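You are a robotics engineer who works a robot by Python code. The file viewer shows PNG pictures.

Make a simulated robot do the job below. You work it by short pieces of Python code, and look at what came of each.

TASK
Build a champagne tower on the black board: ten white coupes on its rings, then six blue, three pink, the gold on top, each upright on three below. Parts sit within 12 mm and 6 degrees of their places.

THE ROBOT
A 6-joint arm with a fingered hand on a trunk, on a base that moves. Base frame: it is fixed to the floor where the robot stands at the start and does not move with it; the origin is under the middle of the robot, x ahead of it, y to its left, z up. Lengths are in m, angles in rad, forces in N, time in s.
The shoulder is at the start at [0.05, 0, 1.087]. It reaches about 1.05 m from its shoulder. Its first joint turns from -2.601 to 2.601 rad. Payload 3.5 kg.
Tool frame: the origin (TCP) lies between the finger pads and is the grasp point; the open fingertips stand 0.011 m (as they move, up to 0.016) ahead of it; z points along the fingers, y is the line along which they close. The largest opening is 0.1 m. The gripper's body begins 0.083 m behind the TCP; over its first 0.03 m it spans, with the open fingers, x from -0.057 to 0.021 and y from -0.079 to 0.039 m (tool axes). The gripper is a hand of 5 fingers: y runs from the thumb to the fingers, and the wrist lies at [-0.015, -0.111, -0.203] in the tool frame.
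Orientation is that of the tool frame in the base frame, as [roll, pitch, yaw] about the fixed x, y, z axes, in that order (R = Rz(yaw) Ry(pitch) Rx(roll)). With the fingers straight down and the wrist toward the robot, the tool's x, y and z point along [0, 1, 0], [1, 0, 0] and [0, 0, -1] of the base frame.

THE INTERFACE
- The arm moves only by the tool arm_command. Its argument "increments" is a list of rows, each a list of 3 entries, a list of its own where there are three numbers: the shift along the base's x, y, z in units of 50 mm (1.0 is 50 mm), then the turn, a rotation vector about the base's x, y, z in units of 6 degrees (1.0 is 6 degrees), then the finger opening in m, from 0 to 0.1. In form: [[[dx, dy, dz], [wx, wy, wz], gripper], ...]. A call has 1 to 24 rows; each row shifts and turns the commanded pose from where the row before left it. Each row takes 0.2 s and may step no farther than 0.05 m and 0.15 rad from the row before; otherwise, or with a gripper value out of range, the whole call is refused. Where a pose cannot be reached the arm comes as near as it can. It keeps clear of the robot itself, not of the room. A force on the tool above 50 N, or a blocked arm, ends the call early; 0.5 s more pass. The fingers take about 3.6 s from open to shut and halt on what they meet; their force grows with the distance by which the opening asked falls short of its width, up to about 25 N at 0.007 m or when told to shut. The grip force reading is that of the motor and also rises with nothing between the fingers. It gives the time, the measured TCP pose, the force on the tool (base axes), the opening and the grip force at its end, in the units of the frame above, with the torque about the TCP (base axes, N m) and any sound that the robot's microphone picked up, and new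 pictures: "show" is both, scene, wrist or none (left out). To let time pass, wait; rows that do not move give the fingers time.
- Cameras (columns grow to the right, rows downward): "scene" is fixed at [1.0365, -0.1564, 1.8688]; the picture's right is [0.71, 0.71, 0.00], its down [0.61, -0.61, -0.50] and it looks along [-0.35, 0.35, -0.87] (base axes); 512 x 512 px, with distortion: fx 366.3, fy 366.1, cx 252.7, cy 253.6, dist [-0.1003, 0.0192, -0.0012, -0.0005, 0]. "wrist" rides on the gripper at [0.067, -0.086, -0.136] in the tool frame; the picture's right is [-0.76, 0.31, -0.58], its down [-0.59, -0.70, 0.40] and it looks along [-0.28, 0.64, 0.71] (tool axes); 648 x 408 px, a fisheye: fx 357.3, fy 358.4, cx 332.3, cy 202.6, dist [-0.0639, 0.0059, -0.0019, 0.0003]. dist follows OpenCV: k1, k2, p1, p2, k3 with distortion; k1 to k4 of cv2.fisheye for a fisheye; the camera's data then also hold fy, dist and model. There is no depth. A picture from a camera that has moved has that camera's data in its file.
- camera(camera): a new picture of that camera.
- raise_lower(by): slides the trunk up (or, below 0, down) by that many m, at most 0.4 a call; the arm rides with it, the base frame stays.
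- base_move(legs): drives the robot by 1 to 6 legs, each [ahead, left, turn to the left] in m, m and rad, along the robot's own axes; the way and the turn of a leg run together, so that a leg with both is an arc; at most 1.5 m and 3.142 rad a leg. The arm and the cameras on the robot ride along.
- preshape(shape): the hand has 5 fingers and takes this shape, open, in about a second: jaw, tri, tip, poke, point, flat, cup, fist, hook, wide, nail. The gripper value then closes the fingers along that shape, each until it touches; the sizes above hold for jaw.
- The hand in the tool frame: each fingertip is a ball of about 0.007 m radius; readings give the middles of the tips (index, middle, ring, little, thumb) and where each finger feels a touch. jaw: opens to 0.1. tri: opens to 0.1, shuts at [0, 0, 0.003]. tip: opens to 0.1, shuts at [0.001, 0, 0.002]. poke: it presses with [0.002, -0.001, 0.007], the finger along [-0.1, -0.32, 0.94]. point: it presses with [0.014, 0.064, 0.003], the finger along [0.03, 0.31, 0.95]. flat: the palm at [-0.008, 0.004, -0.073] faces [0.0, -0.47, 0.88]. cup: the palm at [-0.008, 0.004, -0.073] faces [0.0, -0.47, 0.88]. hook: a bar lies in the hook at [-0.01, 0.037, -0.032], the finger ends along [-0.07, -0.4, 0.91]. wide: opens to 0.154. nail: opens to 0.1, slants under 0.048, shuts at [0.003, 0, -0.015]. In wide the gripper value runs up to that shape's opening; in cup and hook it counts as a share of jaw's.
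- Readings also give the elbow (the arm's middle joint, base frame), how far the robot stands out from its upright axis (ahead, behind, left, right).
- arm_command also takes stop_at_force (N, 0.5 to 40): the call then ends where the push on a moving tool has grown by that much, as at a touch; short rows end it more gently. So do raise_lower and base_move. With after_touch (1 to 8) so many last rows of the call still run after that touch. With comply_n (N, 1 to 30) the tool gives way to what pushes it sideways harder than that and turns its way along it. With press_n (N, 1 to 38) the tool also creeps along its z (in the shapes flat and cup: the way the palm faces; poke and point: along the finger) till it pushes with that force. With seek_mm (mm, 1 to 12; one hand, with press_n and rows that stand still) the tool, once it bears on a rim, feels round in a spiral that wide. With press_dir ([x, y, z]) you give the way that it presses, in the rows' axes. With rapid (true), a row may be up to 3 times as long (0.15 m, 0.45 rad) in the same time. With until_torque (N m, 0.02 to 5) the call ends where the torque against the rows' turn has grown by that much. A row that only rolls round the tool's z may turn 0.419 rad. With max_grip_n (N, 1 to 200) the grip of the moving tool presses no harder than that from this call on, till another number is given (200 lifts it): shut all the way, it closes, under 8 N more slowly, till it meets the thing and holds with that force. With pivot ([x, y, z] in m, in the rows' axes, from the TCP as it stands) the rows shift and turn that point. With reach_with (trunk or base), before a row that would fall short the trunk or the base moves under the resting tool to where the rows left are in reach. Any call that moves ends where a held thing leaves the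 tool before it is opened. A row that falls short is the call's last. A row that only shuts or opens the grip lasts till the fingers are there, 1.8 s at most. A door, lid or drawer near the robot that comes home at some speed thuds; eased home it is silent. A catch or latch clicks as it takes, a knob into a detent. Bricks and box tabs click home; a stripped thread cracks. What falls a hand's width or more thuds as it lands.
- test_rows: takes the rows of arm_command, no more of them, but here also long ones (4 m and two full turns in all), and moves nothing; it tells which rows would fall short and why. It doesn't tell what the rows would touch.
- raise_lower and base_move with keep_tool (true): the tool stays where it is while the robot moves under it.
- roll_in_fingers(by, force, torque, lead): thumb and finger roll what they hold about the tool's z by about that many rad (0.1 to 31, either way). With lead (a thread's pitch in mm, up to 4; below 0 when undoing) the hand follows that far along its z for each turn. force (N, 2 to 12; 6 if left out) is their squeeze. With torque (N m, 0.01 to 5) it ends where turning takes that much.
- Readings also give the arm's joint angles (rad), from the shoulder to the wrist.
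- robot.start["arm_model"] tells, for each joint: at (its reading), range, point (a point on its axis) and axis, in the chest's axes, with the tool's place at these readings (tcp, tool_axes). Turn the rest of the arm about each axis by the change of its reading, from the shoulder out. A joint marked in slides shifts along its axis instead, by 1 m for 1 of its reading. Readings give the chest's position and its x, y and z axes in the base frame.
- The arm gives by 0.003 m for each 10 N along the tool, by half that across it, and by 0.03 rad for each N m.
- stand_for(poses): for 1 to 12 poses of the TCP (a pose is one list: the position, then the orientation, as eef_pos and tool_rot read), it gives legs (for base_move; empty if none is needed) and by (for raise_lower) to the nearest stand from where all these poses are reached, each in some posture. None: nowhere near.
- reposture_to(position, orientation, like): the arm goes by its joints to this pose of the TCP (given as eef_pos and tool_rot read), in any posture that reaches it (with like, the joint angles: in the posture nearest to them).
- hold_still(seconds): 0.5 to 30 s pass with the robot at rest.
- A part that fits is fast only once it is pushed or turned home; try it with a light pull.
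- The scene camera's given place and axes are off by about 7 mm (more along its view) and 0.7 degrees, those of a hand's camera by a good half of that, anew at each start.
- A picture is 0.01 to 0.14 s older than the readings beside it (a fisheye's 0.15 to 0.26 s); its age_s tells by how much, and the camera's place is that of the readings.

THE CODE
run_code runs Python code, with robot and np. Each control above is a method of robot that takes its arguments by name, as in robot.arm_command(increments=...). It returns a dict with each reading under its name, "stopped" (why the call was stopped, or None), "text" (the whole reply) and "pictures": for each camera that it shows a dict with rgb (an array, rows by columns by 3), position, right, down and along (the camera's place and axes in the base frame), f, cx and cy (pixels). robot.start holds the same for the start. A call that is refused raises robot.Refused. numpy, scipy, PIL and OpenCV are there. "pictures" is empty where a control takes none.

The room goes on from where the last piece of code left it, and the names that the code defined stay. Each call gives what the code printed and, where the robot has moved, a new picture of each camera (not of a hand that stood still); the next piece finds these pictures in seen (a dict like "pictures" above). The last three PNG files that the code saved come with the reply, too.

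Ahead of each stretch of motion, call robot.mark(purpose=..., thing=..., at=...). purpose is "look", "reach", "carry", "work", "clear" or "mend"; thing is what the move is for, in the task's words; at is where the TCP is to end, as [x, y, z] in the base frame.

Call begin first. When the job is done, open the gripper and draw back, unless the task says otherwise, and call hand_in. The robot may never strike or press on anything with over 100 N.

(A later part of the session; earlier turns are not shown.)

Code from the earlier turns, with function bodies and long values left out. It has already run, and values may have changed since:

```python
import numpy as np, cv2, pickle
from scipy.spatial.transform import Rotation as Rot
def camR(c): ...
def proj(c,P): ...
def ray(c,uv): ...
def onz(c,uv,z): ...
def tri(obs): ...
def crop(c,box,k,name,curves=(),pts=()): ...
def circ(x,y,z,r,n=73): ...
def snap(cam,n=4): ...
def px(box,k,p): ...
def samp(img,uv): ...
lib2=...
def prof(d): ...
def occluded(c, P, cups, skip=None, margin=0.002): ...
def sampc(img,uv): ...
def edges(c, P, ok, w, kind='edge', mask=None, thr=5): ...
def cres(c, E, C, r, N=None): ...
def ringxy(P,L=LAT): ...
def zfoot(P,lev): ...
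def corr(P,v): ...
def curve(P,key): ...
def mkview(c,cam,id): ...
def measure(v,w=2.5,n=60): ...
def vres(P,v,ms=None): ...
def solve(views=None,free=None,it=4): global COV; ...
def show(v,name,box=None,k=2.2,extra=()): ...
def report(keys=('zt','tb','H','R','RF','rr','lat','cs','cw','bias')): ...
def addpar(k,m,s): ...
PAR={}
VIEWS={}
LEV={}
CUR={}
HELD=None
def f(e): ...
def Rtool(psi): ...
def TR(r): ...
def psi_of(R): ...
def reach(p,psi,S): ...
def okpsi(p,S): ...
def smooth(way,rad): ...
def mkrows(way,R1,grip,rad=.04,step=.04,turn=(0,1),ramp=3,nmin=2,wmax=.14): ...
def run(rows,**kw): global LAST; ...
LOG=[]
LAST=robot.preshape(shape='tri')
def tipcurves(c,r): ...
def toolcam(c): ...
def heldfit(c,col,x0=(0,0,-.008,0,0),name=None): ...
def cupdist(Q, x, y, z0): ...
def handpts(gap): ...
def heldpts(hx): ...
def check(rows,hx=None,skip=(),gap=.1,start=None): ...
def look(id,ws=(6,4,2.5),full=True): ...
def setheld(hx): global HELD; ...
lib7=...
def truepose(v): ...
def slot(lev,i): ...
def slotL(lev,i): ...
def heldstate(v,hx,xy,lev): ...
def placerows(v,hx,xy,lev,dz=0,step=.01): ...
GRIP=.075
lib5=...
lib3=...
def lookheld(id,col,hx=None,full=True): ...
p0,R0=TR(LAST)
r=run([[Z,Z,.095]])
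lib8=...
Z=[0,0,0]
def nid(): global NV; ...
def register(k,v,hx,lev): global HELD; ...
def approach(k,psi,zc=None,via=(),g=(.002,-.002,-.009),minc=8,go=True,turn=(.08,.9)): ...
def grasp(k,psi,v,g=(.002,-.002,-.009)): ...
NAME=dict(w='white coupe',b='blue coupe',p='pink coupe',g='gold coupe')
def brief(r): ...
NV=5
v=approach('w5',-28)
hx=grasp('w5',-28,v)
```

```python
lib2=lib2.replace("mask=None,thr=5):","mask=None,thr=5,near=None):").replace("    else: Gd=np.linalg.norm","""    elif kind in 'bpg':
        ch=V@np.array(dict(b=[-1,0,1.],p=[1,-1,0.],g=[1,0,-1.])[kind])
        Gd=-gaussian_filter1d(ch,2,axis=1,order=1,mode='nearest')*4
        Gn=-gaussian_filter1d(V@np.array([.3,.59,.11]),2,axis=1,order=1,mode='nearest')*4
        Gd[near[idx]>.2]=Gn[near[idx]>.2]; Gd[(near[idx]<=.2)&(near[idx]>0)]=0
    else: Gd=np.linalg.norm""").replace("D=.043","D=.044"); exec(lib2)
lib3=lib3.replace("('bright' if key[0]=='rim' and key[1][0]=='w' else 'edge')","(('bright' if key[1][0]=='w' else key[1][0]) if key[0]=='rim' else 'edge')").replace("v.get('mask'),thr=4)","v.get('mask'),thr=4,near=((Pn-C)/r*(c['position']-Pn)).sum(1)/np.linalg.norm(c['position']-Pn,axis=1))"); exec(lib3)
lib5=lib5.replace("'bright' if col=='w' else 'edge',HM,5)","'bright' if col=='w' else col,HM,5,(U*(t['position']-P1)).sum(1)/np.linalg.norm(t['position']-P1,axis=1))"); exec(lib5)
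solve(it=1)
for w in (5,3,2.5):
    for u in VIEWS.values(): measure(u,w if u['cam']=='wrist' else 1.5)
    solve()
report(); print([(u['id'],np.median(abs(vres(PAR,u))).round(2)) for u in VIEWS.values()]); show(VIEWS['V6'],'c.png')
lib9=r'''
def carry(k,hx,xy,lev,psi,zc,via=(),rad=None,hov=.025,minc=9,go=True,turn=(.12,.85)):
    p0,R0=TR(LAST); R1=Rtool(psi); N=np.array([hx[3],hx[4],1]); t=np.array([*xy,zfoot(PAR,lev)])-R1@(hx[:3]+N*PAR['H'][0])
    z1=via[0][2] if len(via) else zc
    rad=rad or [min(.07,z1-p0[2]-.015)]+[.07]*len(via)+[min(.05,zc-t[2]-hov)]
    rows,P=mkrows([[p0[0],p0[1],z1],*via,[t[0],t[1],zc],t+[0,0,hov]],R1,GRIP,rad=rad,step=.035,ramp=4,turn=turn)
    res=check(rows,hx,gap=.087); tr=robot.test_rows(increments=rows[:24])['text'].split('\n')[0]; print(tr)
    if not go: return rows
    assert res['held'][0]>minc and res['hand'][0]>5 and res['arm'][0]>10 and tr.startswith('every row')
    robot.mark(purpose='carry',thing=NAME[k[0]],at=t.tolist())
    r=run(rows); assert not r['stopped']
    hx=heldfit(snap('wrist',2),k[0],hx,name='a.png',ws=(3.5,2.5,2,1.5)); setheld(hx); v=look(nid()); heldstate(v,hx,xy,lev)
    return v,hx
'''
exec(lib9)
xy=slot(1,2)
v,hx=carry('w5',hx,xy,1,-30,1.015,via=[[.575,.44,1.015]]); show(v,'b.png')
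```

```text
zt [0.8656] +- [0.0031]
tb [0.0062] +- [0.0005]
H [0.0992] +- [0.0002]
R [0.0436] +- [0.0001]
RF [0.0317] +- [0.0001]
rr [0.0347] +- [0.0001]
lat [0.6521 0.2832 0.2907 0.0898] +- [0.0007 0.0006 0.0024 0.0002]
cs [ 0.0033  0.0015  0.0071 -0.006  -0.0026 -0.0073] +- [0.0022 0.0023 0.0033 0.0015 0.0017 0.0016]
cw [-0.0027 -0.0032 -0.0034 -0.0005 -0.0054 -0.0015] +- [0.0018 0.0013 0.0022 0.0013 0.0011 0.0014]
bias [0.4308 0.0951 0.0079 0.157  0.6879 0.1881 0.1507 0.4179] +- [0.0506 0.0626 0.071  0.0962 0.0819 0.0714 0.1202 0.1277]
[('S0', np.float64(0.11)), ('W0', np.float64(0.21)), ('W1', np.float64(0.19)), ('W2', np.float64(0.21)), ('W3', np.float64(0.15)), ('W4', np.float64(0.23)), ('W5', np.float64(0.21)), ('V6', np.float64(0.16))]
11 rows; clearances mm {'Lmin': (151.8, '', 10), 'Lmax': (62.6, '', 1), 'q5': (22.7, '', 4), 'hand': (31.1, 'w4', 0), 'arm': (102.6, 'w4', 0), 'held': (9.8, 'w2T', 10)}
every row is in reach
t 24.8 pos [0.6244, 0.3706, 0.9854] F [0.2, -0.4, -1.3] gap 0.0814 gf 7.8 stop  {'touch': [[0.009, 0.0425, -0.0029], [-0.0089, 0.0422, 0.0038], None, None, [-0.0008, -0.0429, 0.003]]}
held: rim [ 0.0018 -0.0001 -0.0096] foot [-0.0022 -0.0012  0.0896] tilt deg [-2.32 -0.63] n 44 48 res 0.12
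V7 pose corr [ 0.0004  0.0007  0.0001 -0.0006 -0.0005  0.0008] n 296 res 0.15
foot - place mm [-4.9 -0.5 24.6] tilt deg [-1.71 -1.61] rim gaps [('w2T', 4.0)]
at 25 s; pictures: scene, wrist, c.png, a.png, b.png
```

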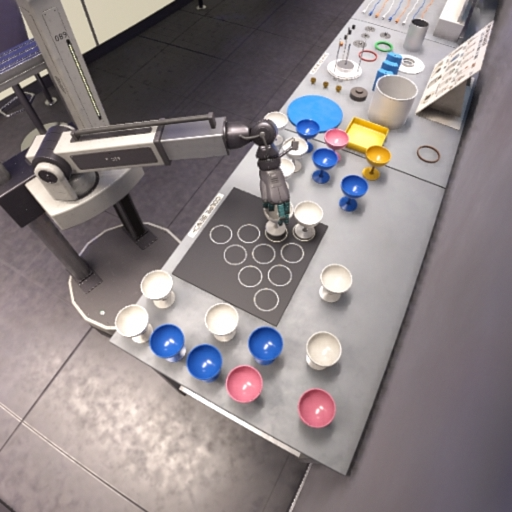

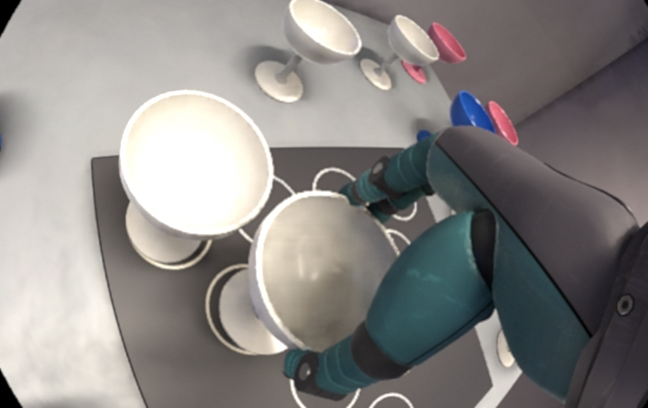

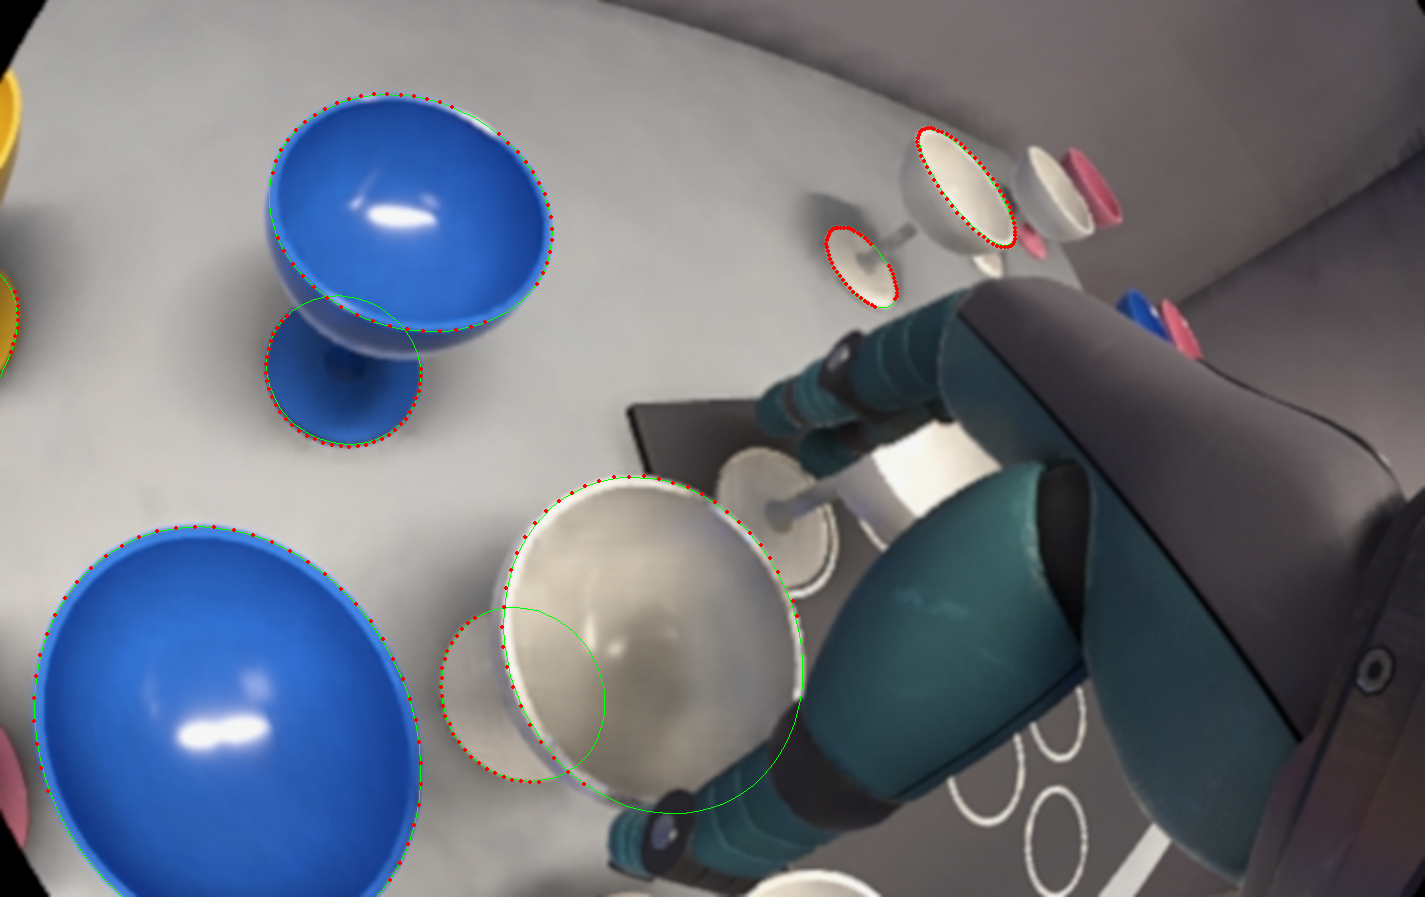

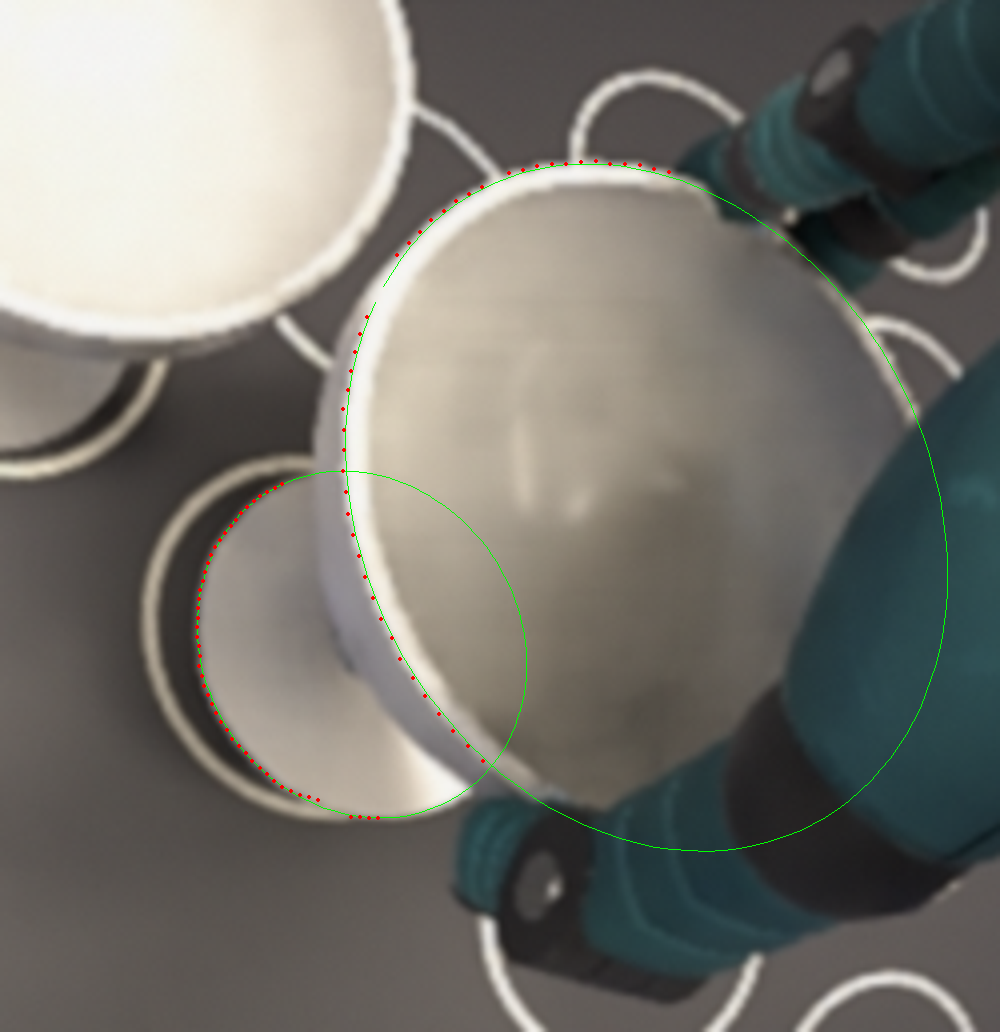

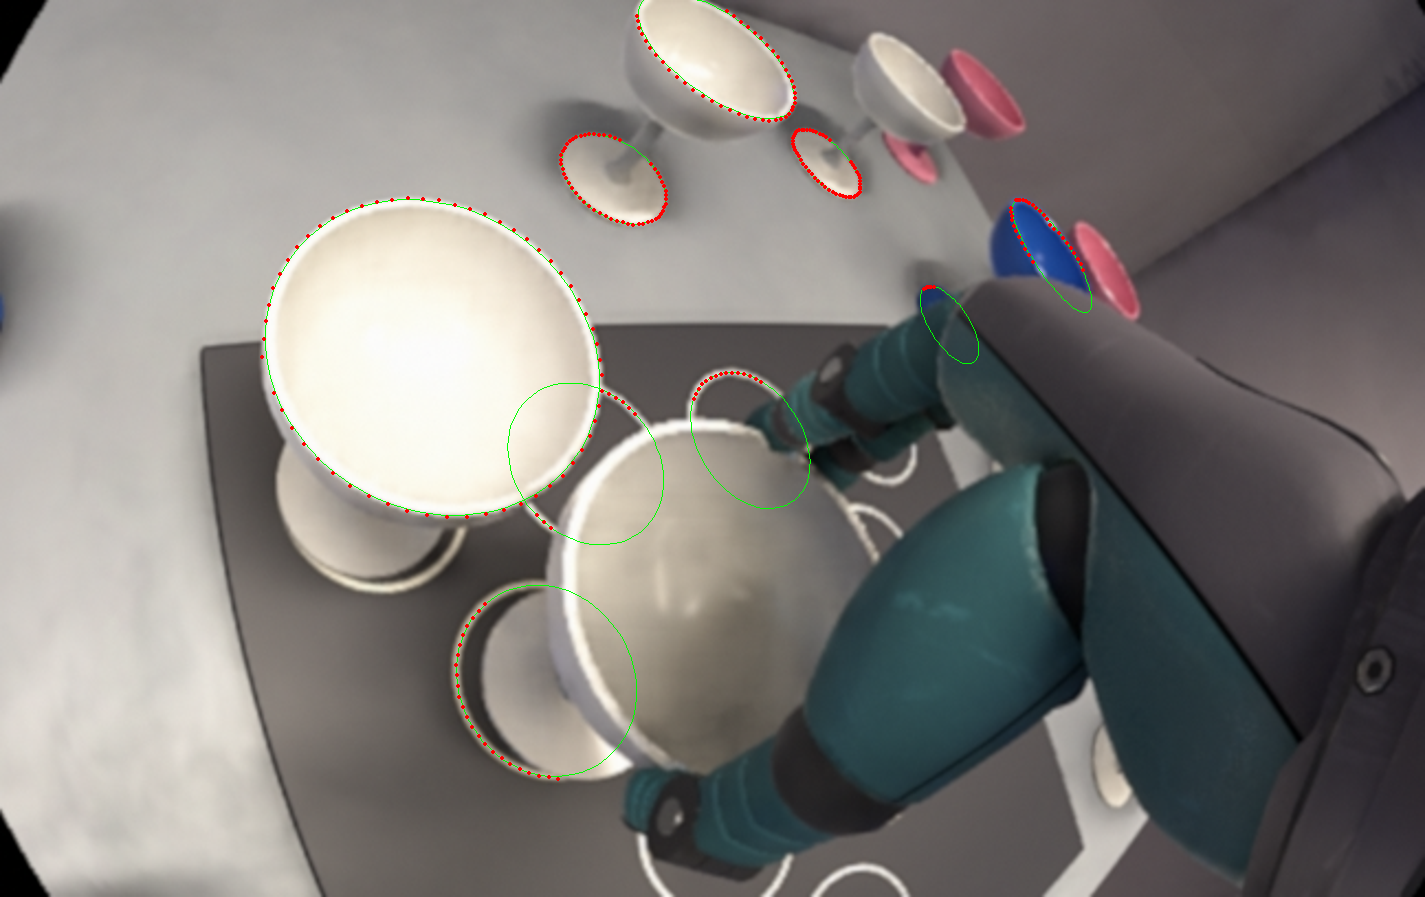

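```python
lib9+=r'''
def lower(k,v,hx,xy,lev,dz=0,f=3):
    rows=placerows(v,hx,xy,lev,dz); check(rows,hx,gap=.087,skip=[j for j in CUR.values() if LEV[j]==lev-1 and lev>1])
    r=run(rows,stop_at_force=f)
    hx=heldfit(snap('wrist',2),k[0],hx,name='a.png',ws=(2,1.5,1.5)); setheld(hx); v=look(nid(),full=False); e=heldstate(v,hx,xy,lev)
    return v,hx,e[0],np.degrees(np.linalg.norm((e[2]@e[3])[:2]))
def release(k,hx,xy,lev,op=.096):
    p0,R0=TR(LAST); robot.mark(purpose='clear',thing=NAME[k[0]],at=p0.tolist())
    run([[Z,Z,op]])
    hx=heldfit(snap('wrist',2),k[0],hx,name='a.png',ws=(2.5,2,1.5)); setheld(hx); v=look(nid(),full=False); e=heldstate(v,hx,xy,lev)
    register(k,v,hx,lev); v['held']=None; v['inst']=list(CUR.values()); measure(v,3); solve(it=2); measure(v,2.5); solve(it=1)
    AIM[k+'T']=np.array(xy); print('placed',k,((PAR['c_'+k+'T']-xy)*1000).round(1))
    assert 'touch' not in LAST and np.linalg.norm(e[0])<.006
    return v
'''
exec(lib9); AIM={'w2T':slot(1,3)}
v,hx,e,tilt=lower('w5',v,hx,xy,1)
```

```text
foot - place mm [-4.9 -0.5 24.6] tilt deg [-1.71 -1.61] rim gaps [('w2T', 4.0)]
4 rows; clearances mm {'Lmin': (139.4, '', 3), 'Lmax': (180.7, '', 0), 'q5': (29.0, '', 0), 'hand': (36.7, 'w2T', 1), 'arm': (169.0, 'w4', 3), 'held': (4.5, 'w2T', 3)}
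t 26.7 pos [0.6273, 0.3694, 0.9645] F [0.1, -0.4, 1.0] gap 0.0814 gf 8.2 stop stopped in row 4: the force on the tool changed by as much a {'touch': [[0.0091, 0.0418, -0.0034], [-0.0086, 0.0417, 0.0044], None, None, [0.0, -0.0432, 0.0021]]}
held: rim [ 0.0017 -0.0004 -0.009 ] foot [-0.0004 -0.0016  0.0902] tilt deg [-1.26 -0.73] n 47 53 res 0.19
V8 pose corr [ 0.0003 -0.0005 -0.0005 -0.0018 -0.0009  0.001 ] n 232 res 0.15
foot - place mm [-0.2  1.1  0.7] tilt deg [0.33 0.69] rim gaps [('w2T', 5.0)]
at 27 s; pictures: scene, wrist, a.png
```

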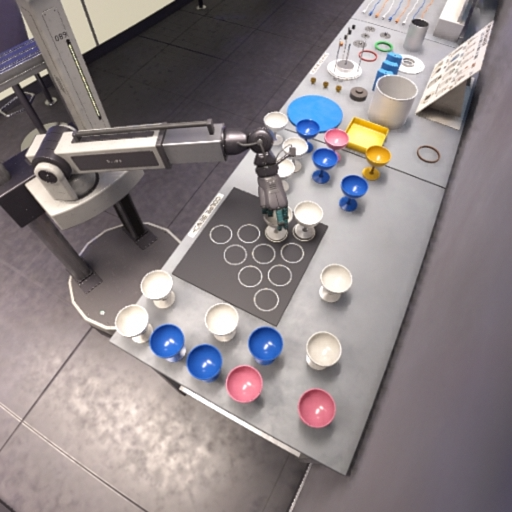

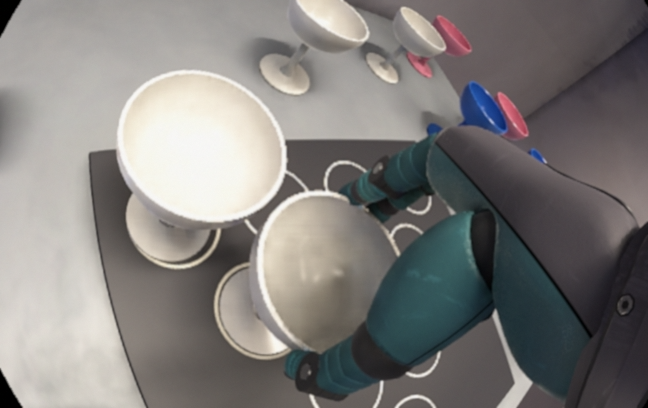

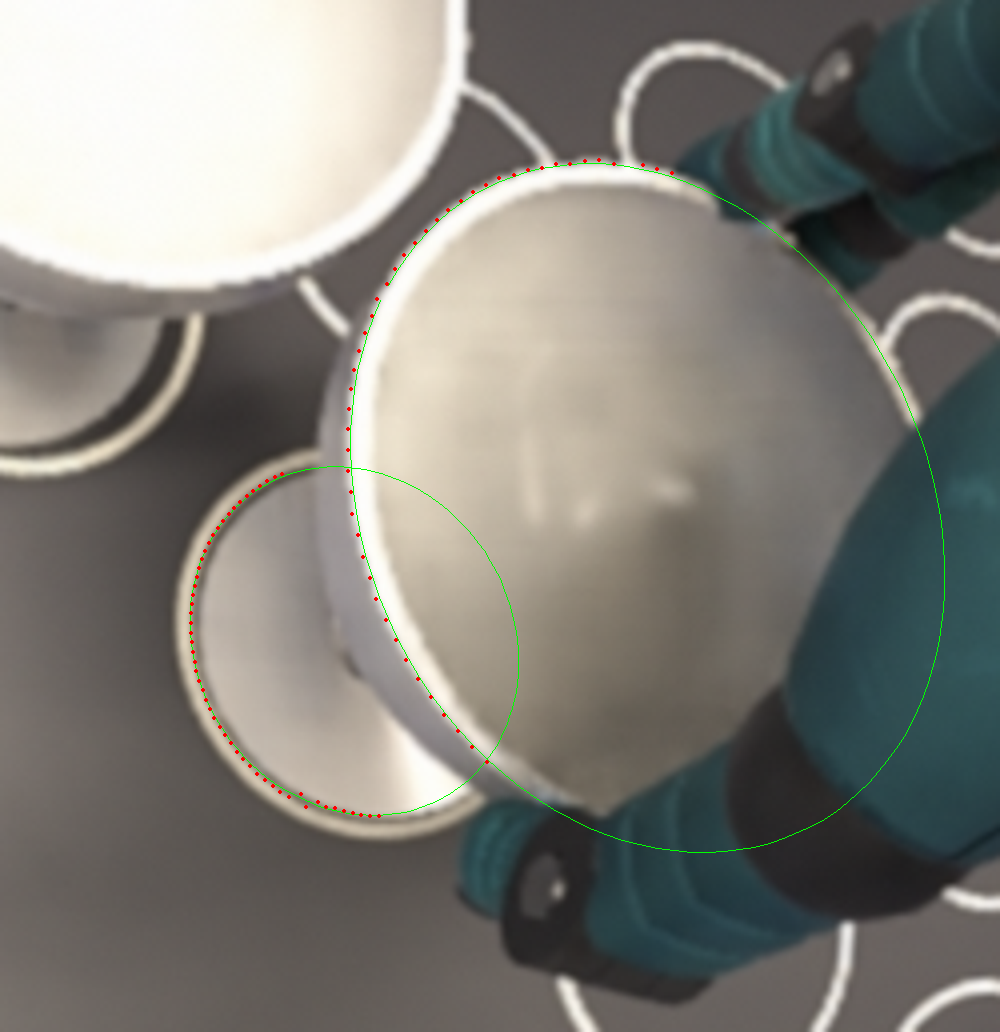

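```python
lib5=lib5.replace("E2=edges(t,P2,ok,w,'edge',HM,4)","E2=edges(t,P2,ok,w,('bright' if np.linalg.norm(np.array(LAST['eef_pos'][:2])-ringxy(PAR),axis=1).min()<.03 else 'edge') if col=='w' else FK,HM,4,-np.ones(120))"); exec(lib5); FK='edge'
release('w5',hx,xy,1)
v=approach('w4',47); hx=grasp('w4',47,v)
xy=slot(1,6)
v,hx=carry('w4',hx,xy,1,47,1.095,rad=[.06,.04],go=True); show(v,'b.png')
```

```text
t 28.2 pos [0.6273, 0.3695, 0.9641] F [-0.3, 1.2, 0.0] gap 0.0974 gf 0.1 stop  {'mean force': [0.0, -0.27, 0.4]}
held: rim [ 0.0014  0.0004 -0.0095] foot [-0.0024 -0.0007  0.0897] tilt deg [-2.22 -0.61] n 46 52 res 0.11
V9 pose corr [ 0.0002 -0.0004 -0.0005 -0.0018 -0.001   0.0009] n 232 res 0.15
foot - place mm [-0.5 -1.   0.7] tilt deg [-0.05 -0.21] rim gaps [('w2T', 5.1)]
placed w5 [-0.1 -0.7]
15 rows; clearances mm {'Lmin': (107.8, '', 9), 'Lmax': (185.3, '', 1), 'q5': (30.5, '', 1), 'hand': (15.4, 'w4', 14), 'arm': (171.4, 'w4', 0)}
every row is in reach
t 31.7 pos [0.5019, 0.5253, 0.9886] F [0.9, 0.1, -0.4] gap 0.0998 gf 0.1 stop  {}
V10 pose corr [ 0.0002  0.0003  0.0006  0.0002  0.0016 -0.0008] n 497 res 0.2
rim in tool [ 0.0016 -0.0016  0.0237]
4 rows; clearances mm {'Lmin': (103.3, '', 3), 'Lmax': (222.4, '', 0), 'q5': (51.5, '', 0), 'hand': (39.2, 'w3', 2), 'arm': (202.5, 'w5T', 3)}
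t 34.4 pos [0.5009, 0.5255, 0.9547] F [0.4, -0.4, 0.8] gap 0.0788 gf 7.9 stop  {'mean force': [0.04, 0.0, 0.37], 'touch': [[0.0079, 0.0402, -0.0056], [-0.0084, 0.0387, 0.0035], None, None, [0.0006, -0.0453, 0.0026]]}
held: rim [ 0.0029 -0.002  -0.0108] foot [ 0.0027 -0.0027  0.0884] tilt deg [-0.12 -0.37] n 48 56 res 0.14
18 rows; clearances mm {'Lmin': (102.2, '', 0), 'Lmax': (131.8, '', 12), 'q5': (41.3, '', 11), 'hand': (25.9, 'w2T', 17), 'arm': (169.2, 'w5T', 17), 'held': (8.8, 'w5T', 17)}
every row is in reach
Traceback (most recent call last):
  File "code22", line 6, in <module>
    v,hx=carry('w4',hx,xy,1,47,1.095,rad=[.06,.04],go=True); show(v,'b.png')
         ~~~~~^^^^^^^^^^^^^^^^^^^^^^^^^^^^^^^^^^^^^^^^^^^^^
AssertionError
at 34 s; pictures: scene, wrist, a.png
```

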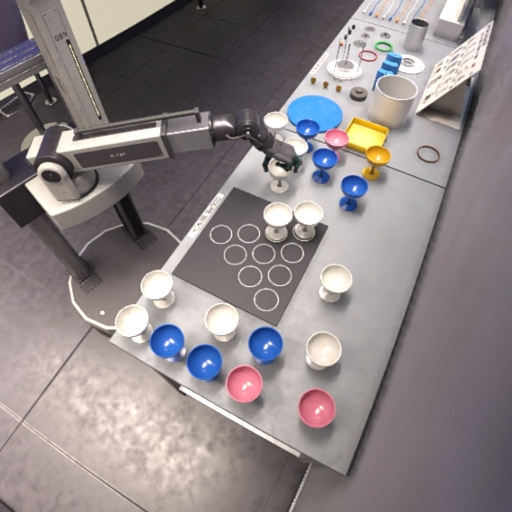

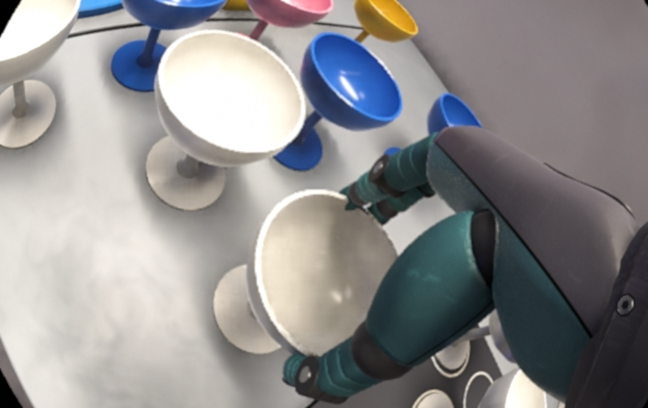

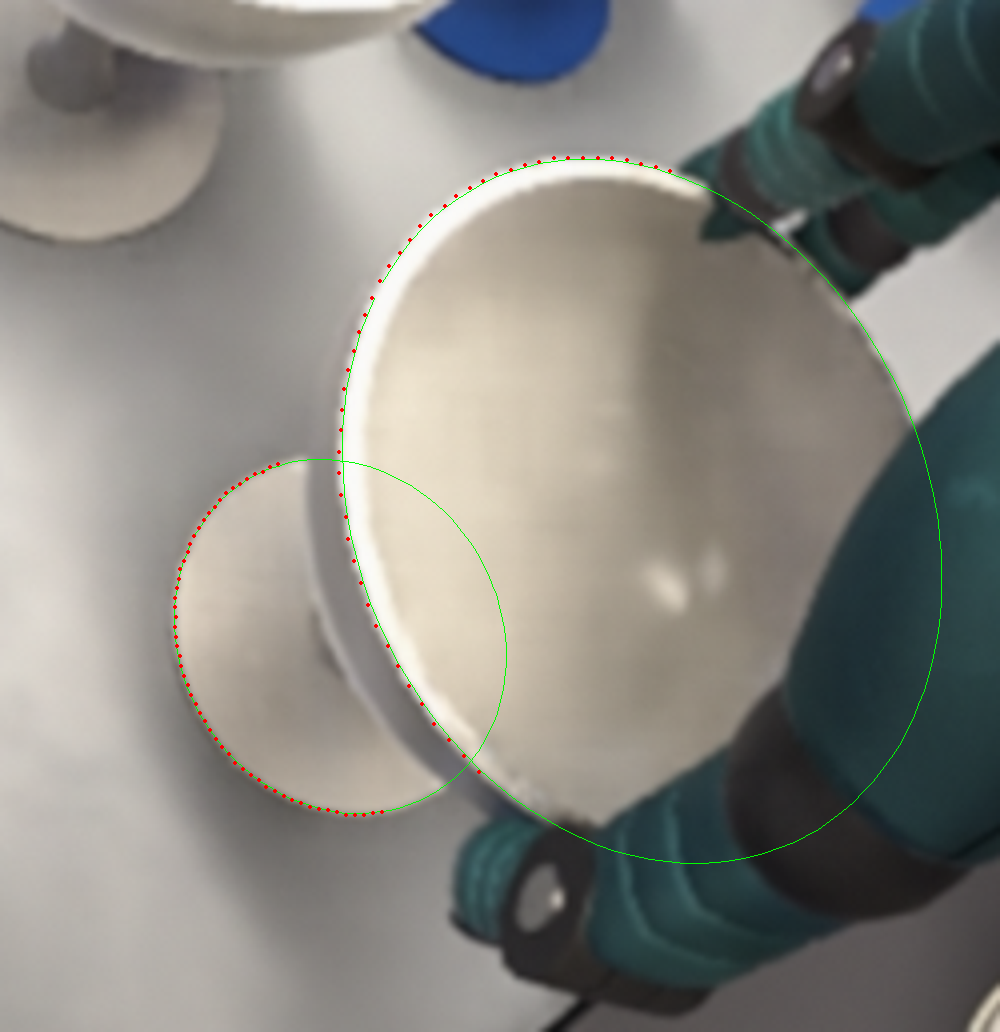

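```python
lib9=lib9.replace("    rows,P=mkrows([[p0[0],p0[1],z1],*via,[t[0],t[1],zc],t+[0,0,hov]]","""    aw=np.zeros(3)
    for j in CUR.values():
        if LEV[j]==lev and np.linalg.norm(PAR['c_'+j]-xy)<.11: aw[:2]+=xy-PAR['c_'+j]
    aw/=np.linalg.norm(aw)+1e-9
    rows,P=mkrows([[p0[0],p0[1],z1],*via,np.array([t[0],t[1],zc])+aw*(.004+.18*(zc-t[2]-hov)),t+[0,0,hov]+aw*.004]"""); exec(lib9)
lib7=lib7.replace("t+[0,0,h*.6]","t+[0,0,h*.45]").replace("turn=(0,.6)","turn=(0,.55)"); exec(lib7)
v,hx=carry('w4',hx,xy,1,47,1.10,rad=[.08,.04]); show(v,'b.png')
```

```text
19 rows; clearances mm {'Lmin': (102.2, '', 0), 'Lmax': (120.3, '', 13), 'q5': (40.7, '', 12), 'hand': (29.6, 'w2T', 18), 'arm': (169.5, 'w5T', 18), 'held': (11.8, 'w5T', 18)}
every row is in reach
t 38.7 pos [0.7193, 0.3473, 0.9818] F [1.3, -0.2, -0.8] gap 0.078 gf 8.1 stop  {'touch': [[0.0077, 0.04, -0.0056], [-0.0077, 0.0389, 0.003], None, None, [0.0003, -0.0453, 0.0029]]}
held: rim [ 0.0029 -0.0021 -0.0108] foot [ 0.0053 -0.0028  0.0883] tilt deg [ 1.37 -0.4 ] n 46 38 res 0.18
V11 pose corr [-0.0003  0.     -0.0006  0.0044  0.0028  0.    ] n 270 res 0.26
foot - place mm [-0.7 -1.5 20.5] tilt deg [-1.23  0.47] rim gaps [('w2T', 8.1), ('w5T', 5.7)]
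at 39 s; pictures: scene, wrist, a.png, b.png
```

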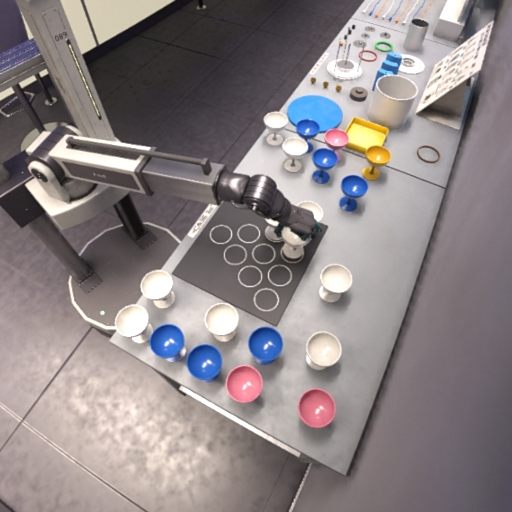

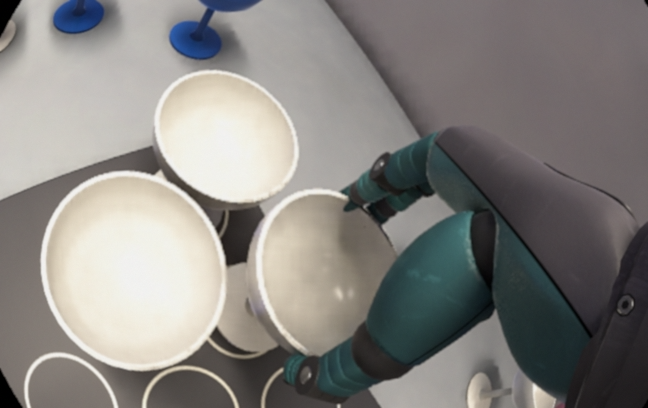

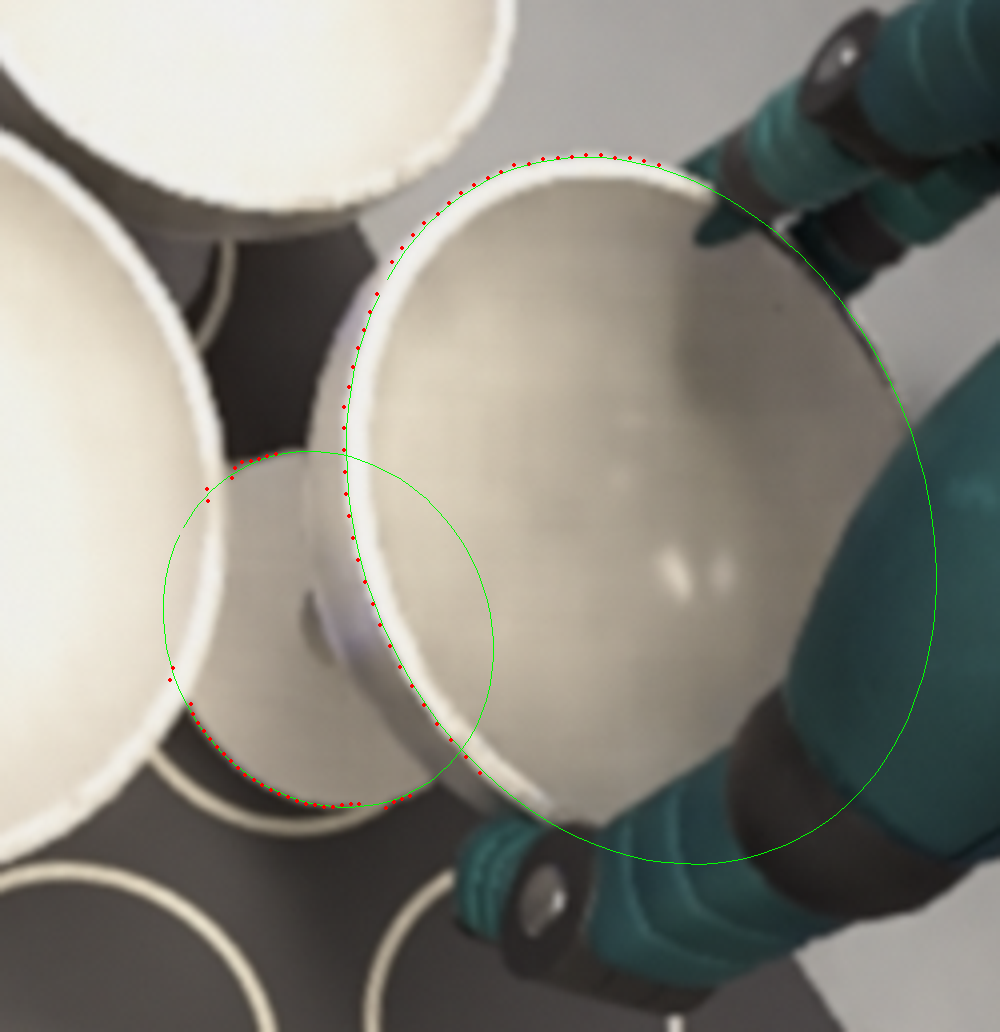

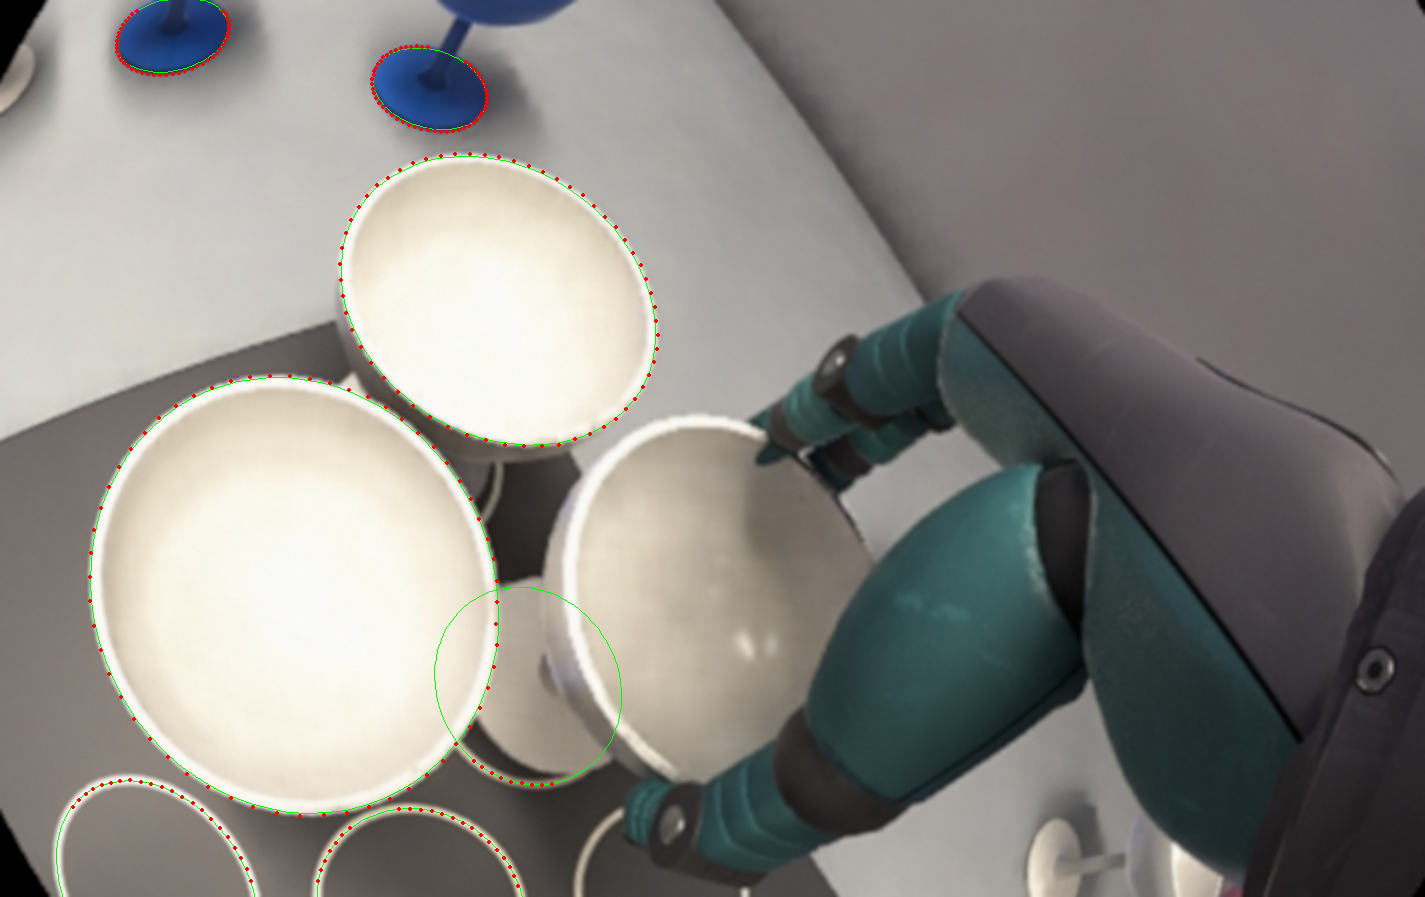

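```python
lib5=lib5.replace("        E1=edges(t,P1","        pw,Rw=TR(LAST); ok&=~occluded(dict(position=pw+Rw@t['position']),P2@Rw.T+pw,{k:(*PAR['c_'+k],zfoot(PAR,LEV[k])) for k in CUR.values() if zfoot(PAR,LEV[k])+H>pw[2]-.08},margin=.003)\n        E1=edges(t,P1").replace("[.005,.005,.005,.1,.1]","[.002,.002,.002,.03,.03]"); exec(lib5)
def place(k,v,hx,xy,lev,dz=0,op=.096,tol=.0028):
    global ST
    v,hx,e,tilt=lower(k,v,hx,xy,lev,dz); ST=(v,hx)
    assert np.linalg.norm(e[:2])<tol and abs(e[2])<.0024 and tilt<1.6,'not seated'
    return release(k,hx,xy,lev,op)
hx=heldfit(v['c'],'w',hx,ws=(2,1.5))
place('w4',v,hx,xy,1)
v=approach('w3',-28); hx=grasp('w3',-28,v)
xy=slot(1,5)
v,hx=carry('w3',hx,xy,1,-15,1.015,via=[[.485,.32,1.015],[.58,.255,1.015]]); show(v,'b.png')
```

```text
held: rim [ 0.003  -0.0021 -0.0109] foot [ 0.0054 -0.0028  0.0885] tilt deg [ 1.38 -0.41] n 46 28 res 0.15
foot - place mm [-0.8 -1.4 20.5] tilt deg [-1.25  0.47] rim gaps [('w2T', 7.9), ('w5T', 5.6)]
4 rows; clearances mm {'Lmin': (175.1, '', 3), 'Lmax': (149.9, '', 0), 'q5': (50.1, '', 0), 'hand': (23.0, 'w2T', 3), 'arm': (152.2, 'w5T', 3), 'held': (3.6, 'w5T', 3)}
t 40.0 pos [0.721, 0.35, 0.9646] F [0.5, -0.7, -1.1] gap 0.078 gf 8.7 stop  {'touch': [[0.0079, 0.04, -0.0058], [-0.0069, 0.0392, 0.0027], None, None, [0.0014, -0.046, 0.0028]]}
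held: rim [ 0.0033 -0.0021 -0.0108] foot [ 0.0058 -0.0027  0.0885] tilt deg [ 1.43 -0.4 ] n 46 21 res 0.13
V12 pose corr [-0.     -0.0017  0.0008  0.005   0.0008  0.    ] n 231 res 0.26
foot - place mm [1.4 0.3 3.3] tilt deg [-0.25  0.16] rim gaps [('w2T', 6.0), ('w5T', 5.6)]
Traceback (most recent call last):
  File "code24", line 9, in <module>
    place('w4',v,hx,xy,1)
    ~~~~~^^^^^^^^^^^^^^^^
  File "code24", line 6, in place
    assert np.linalg.norm(e[:2])<tol and abs(e[2])<.0024 and tilt<1.6,'not seated'
           ^^^^^^^^^^^^^^^^^^^^^^^^^^^^^^^^^^^^^^^^^^^^^^^^^^^^^^^^^^
AssertionError: not seated
at 40 s; pictures: scene, wrist, a.png
```

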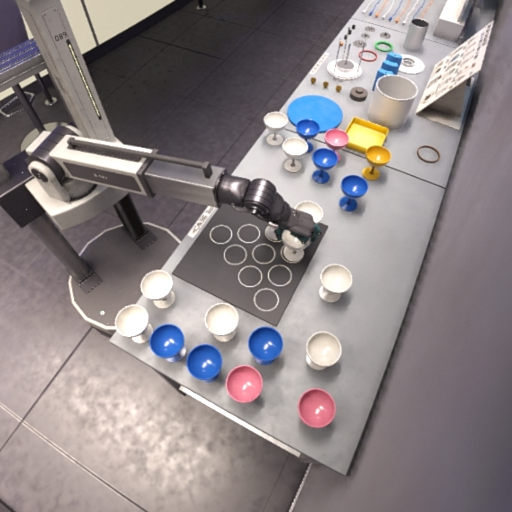

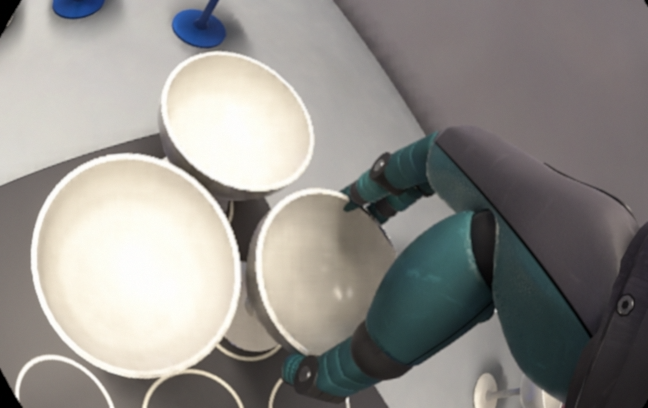

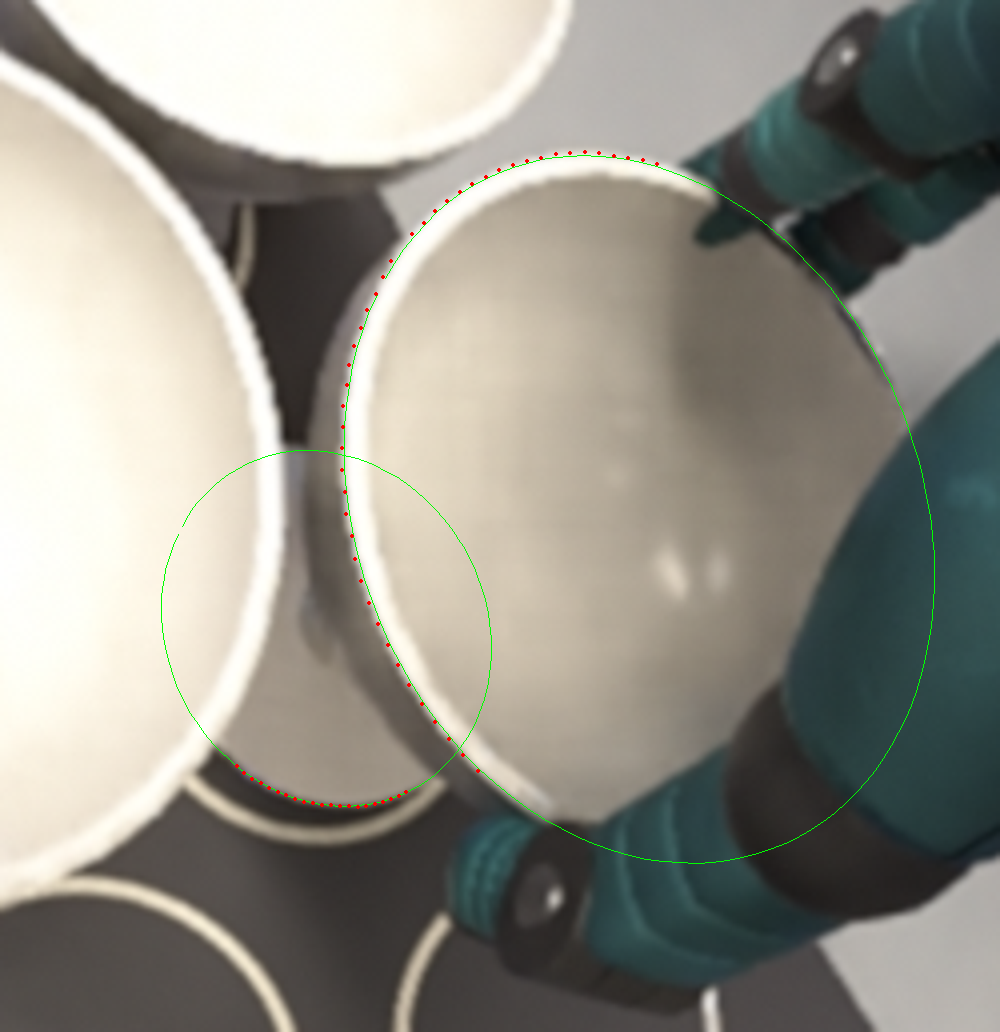

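```python
t=robot.test_rows(increments=[[Z,Z,GRIP]]); print(t)
p0,R0=TR(LAST); T=np.array(LAST['fingertips'])@R0.T+p0; print(T)
key=[k for k in t if k.startswith('fingertips')][0]
def cmdoff():
    p0,R0=TR(LAST); T=np.array(LAST['fingertips'])@R0.T+p0; L=[]
    for d in (-.000375,-.000125,.000125,.000375):
        L.append(np.array(robot.test_rows(increments=[[[d/.05]*3,Z,GRIP]])[key])-d-T)
    return np.mean(L,0)
print(cmdoff()*1000)
```

```text
{'stopped': None, 'text': 'every row is in reach\nfingertips at the last pose, as now bent (base frame): [[0.744, 0.388, 0.961], [0.757, 0.376, 0.96], [0.722, 0.321, 1.019], [0.73, 0.315, 1.026], [0.684, 0.312, 0.96]]', 'every row is in reach': '', 'fingertips at the last pose, as now bent (base frame)': [[0.744, 0.388, 0.961], [0.757, 0.376, 0.96], [0.722, 0.321, 1.019], [0.73, 0.315, 1.026], [0.684, 0.312, 0.96]], 'pictures': {}}
[[0.7454 0.389  0.9607]
 [0.7591 0.3762 0.9612]
 [0.7238 0.3211 1.0196]
 [0.7326 0.3157 1.027 ]
 [0.6855 0.3128 0.9621]]
[[-1.9034 -0.4726  0.2802]
 [-2.3408 -0.2406 -0.9815]
 [-2.0166 -0.6255 -0.3933]
 [-2.3308 -0.4453 -0.4736]
 [-1.295  -0.5429 -1.8086]]
at 40 s; pictures: scene, wrist
```

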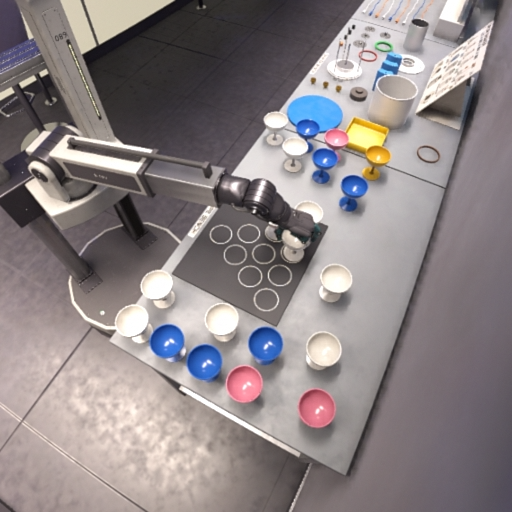

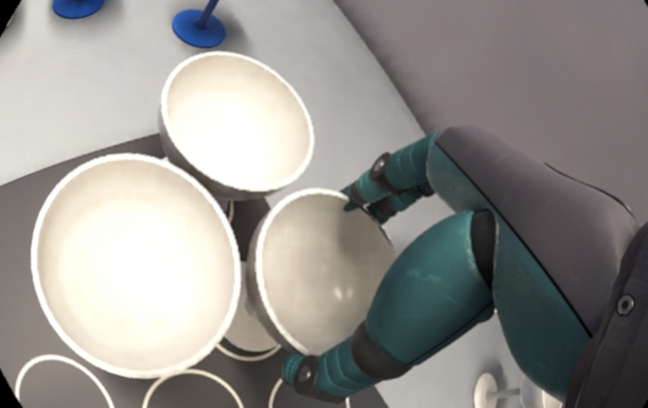

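```python
def cmdpose():
    L=[];TT=[]
    for d in (-.000375,-.000125,.000125,.000375):
        f=lambda w:np.array(robot.test_rows(increments=[[[d/.05]*3,w,GRIP]])[key])-d
        a,b,c=f(Z),f([0,0,30]),f([30,0,0]); L.append([*((a+b)/2).mean(0)[:2],((a+c)/2).mean(0)[2]]); TT.append(a)
    p=np.mean(L,0); R=Rot.align_vectors(np.mean(TT,0)-p,np.array(LAST['fingertips']))[0].as_matrix()
    return p,R
CL=[]
def run(rows,**kw):
    global LAST
    for i in range(0,len(rows),24):
        LAST=robot.arm_command(increments=rows[i:i+24],**kw); LOG.append(LAST); brief(LAST)
        if LAST['stopped']: break
    pc,Rc=cmdpose(); p0,R0=TR(LAST); CL.append((rows,pc,Rc,LAST))
    print('   meas-cmd mm',((p0-pc)*1000).round(1),Rot.from_matrix(R0@Rc.T).as_rotvec().round(3),LAST['joint angles'])
    return LAST
pc,Rc=cmdpose(); print(pc,p0-pc)
v,hx=ST
r=run([[[0,0,-.04],Z,GRIP],[[0,0,-.03],Z,GRIP]],stop_at_force=2.5)
hx=heldfit(snap('wrist',2),'w',hx,ws=(2,1.5,1.5)); setheld(hx); v=look(nid(),full=False); e=heldstate(v,hx,xy,1)
assert abs(e[0][2])<.0024
release('w4',hx,xy,1)
v=approach('w3',-28); hx=grasp('w3',-28,v)
xy=slot(1,5)
v,hx=carry('w3',hx,xy,1,-15,1.015,via=[[.52,.30,1.015]]); show(v,'b.png')
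```

```text
[0.7192 0.3495 0.9638] [0.0018 0.0005 0.0008]
t 41.2 pos [0.7195, 0.3493, 0.9617] F [-0.1, 0.1, 0.7] gap 0.0782 gf 8.2 stop stopped in row 2: the force on the tool changed by as much a {'touch': [[0.0079, 0.0401, -0.0058], [-0.0068, 0.0394, 0.003], None, None, [0.0026, -0.0461, 0.0026]]}
   meas-cmd mm [ 0.3 -0.2  0.3] [-0.001  0.01  -0.007] [-0.408, 1.689, 0.0, 0.18, 0.255, -1.089, -0.464]
held: rim [ 0.0037 -0.0019 -0.0111] foot [ 0.0061 -0.0027  0.0883] tilt deg [ 1.35 -0.47] n 48 19 res 0.1
V13 pose corr [-0.0006 -0.002  -0.0005  0.0042  0.0007 -0.0003] n 222 res 0.26
foot - place mm [ 0.8  0.4 -0.1] tilt deg [-0.31  0.01] rim gaps [('w2T', 5.4), ('w5T', 5.0)]
t 42.7 pos [0.7197, 0.3494, 0.9612] F [-0.1, -0.5, -0.6] gap 0.0987 gf 0.1 stop  {'mean force': [-0.29, -0.09, 0.73]}
   meas-cmd mm [ 0.5 -0.1 -0.2] [-0.001  0.003  0.006] [-0.408, 1.688, 0.0, 0.18, 0.257, -1.087, -0.464]
held: rim [ 0.0037 -0.002  -0.0115] foot [ 0.006  -0.0027  0.0879] tilt deg [ 1.32 -0.43] n 47 19 res 0.11
V14 pose corr [-0.0007 -0.002  -0.0006  0.0043  0.0008 -0.0005] n 221 res 0.26
foot - place mm [ 1.   0.4 -0.3] tilt deg [-0.27  0.03] rim gaps [('w2T', 5.5), ('w5T', 5.0)]
placed w4 [1.  1.1]
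14 rows; clearances mm {'Lmin': (157.7, '', 5), 'Lmax': (66.1, '', 11), 'q5': (15.2, '', 11), 'hand': (15.4, 'w3', 13), 'arm': (144.6, 'w1', 13)}
every row is in reach
t 46.0 pos [0.4652, 0.6309, 0.9886] F [0.3, 0.2, -0.2] gap 0.1 gf 0.1 stop  {}
   meas-cmd mm [-1.7  0.6  1.3] [ 0.007 -0.005  0.   ] [-1.134, 1.712, 0.0, 0.264, -0.656, -1.717, 1.522]
V15 pose corr [-0.0002 -0.0008 -0.0003 -0.0003 -0.001   0.    ] n 422 res 0.26
rim in tool [0.0038 0.0005 0.0242]
4 rows; clearances mm {'Lmin': (260.6, '', 3), 'Lmax': (66.8, '', 0), 'q5': (16.6, '', 0), 'hand': (22.3, 'b2', 2), 'arm': (122.1, 'w1', 3)}
t 48.6 pos [0.4688, 0.6291, 0.9533] F [0.1, -0.5, 0.4] gap 0.0833 gf 7.6 stop  {'mean force': [-0.06, 0.05, 0.04], 'touch': [[0.0076, 0.0413, -0.0062], [-0.0066, 0.0432, 0.0021], None, None, [0.0011, -0.0439, 0.0016]]}
   meas-cmd mm [-1.1 -1.4 -0.3] [-0.006 -0.005  0.008] [-1.129, 1.667, 0.0, 0.26, -0.648, -1.669, 1.553]
held: rim [ 0.0013 -0.0001 -0.012 ] foot [ 0.0027 -0.0002  0.0876] tilt deg [ 0.82 -0.07] n 45 62 res 0.16
19 rows; clearances mm {'Lmin': (34.7, '', 12), 'Lmax': (71.1, '', 1), 'q5': (16.4, '', 3), 'hand': (25.4, 'b2', 0), 'arm': (123.2, 'w1', 0), 'held': (12.2, 'w5T', 18)}
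every row is in reach
t 52.9 pos [0.649, 0.278, 0.9851] F [-0.3, -0.5, 0.0] gap 0.0815 gf 7.2 stop  {'touch': [[0.0068, 0.041, -0.0063], [-0.0067, 0.0423, 0.0015], None, None, [0.0021, -0.0439, 0.0011]]}
   meas-cmd mm [-1.9 -1.1  0.1] [-0.004 -0.002 -0.   ] [-0.538, 1.747, 0.0, 0.099, -0.468, -1.3, 0.826]
held: rim [ 0.002  -0.     -0.0117] foot [ 0.0025 -0.0014  0.0879] tilt deg [ 0.32 -0.78] n 44 26 res 0.13
V16 pose corr [-0.0002  0.0005 -0.0011  0.0004  0.0011 -0.0004] n 440 res 0.18
foot - place mm [-3.5 -3.9 24.6] tilt deg [-0.91  0.15] rim gaps [('w5T', 6.5), ('w4T', 9.7)]
at 53 s; pictures: scene, wrist, a.png, b.png
```

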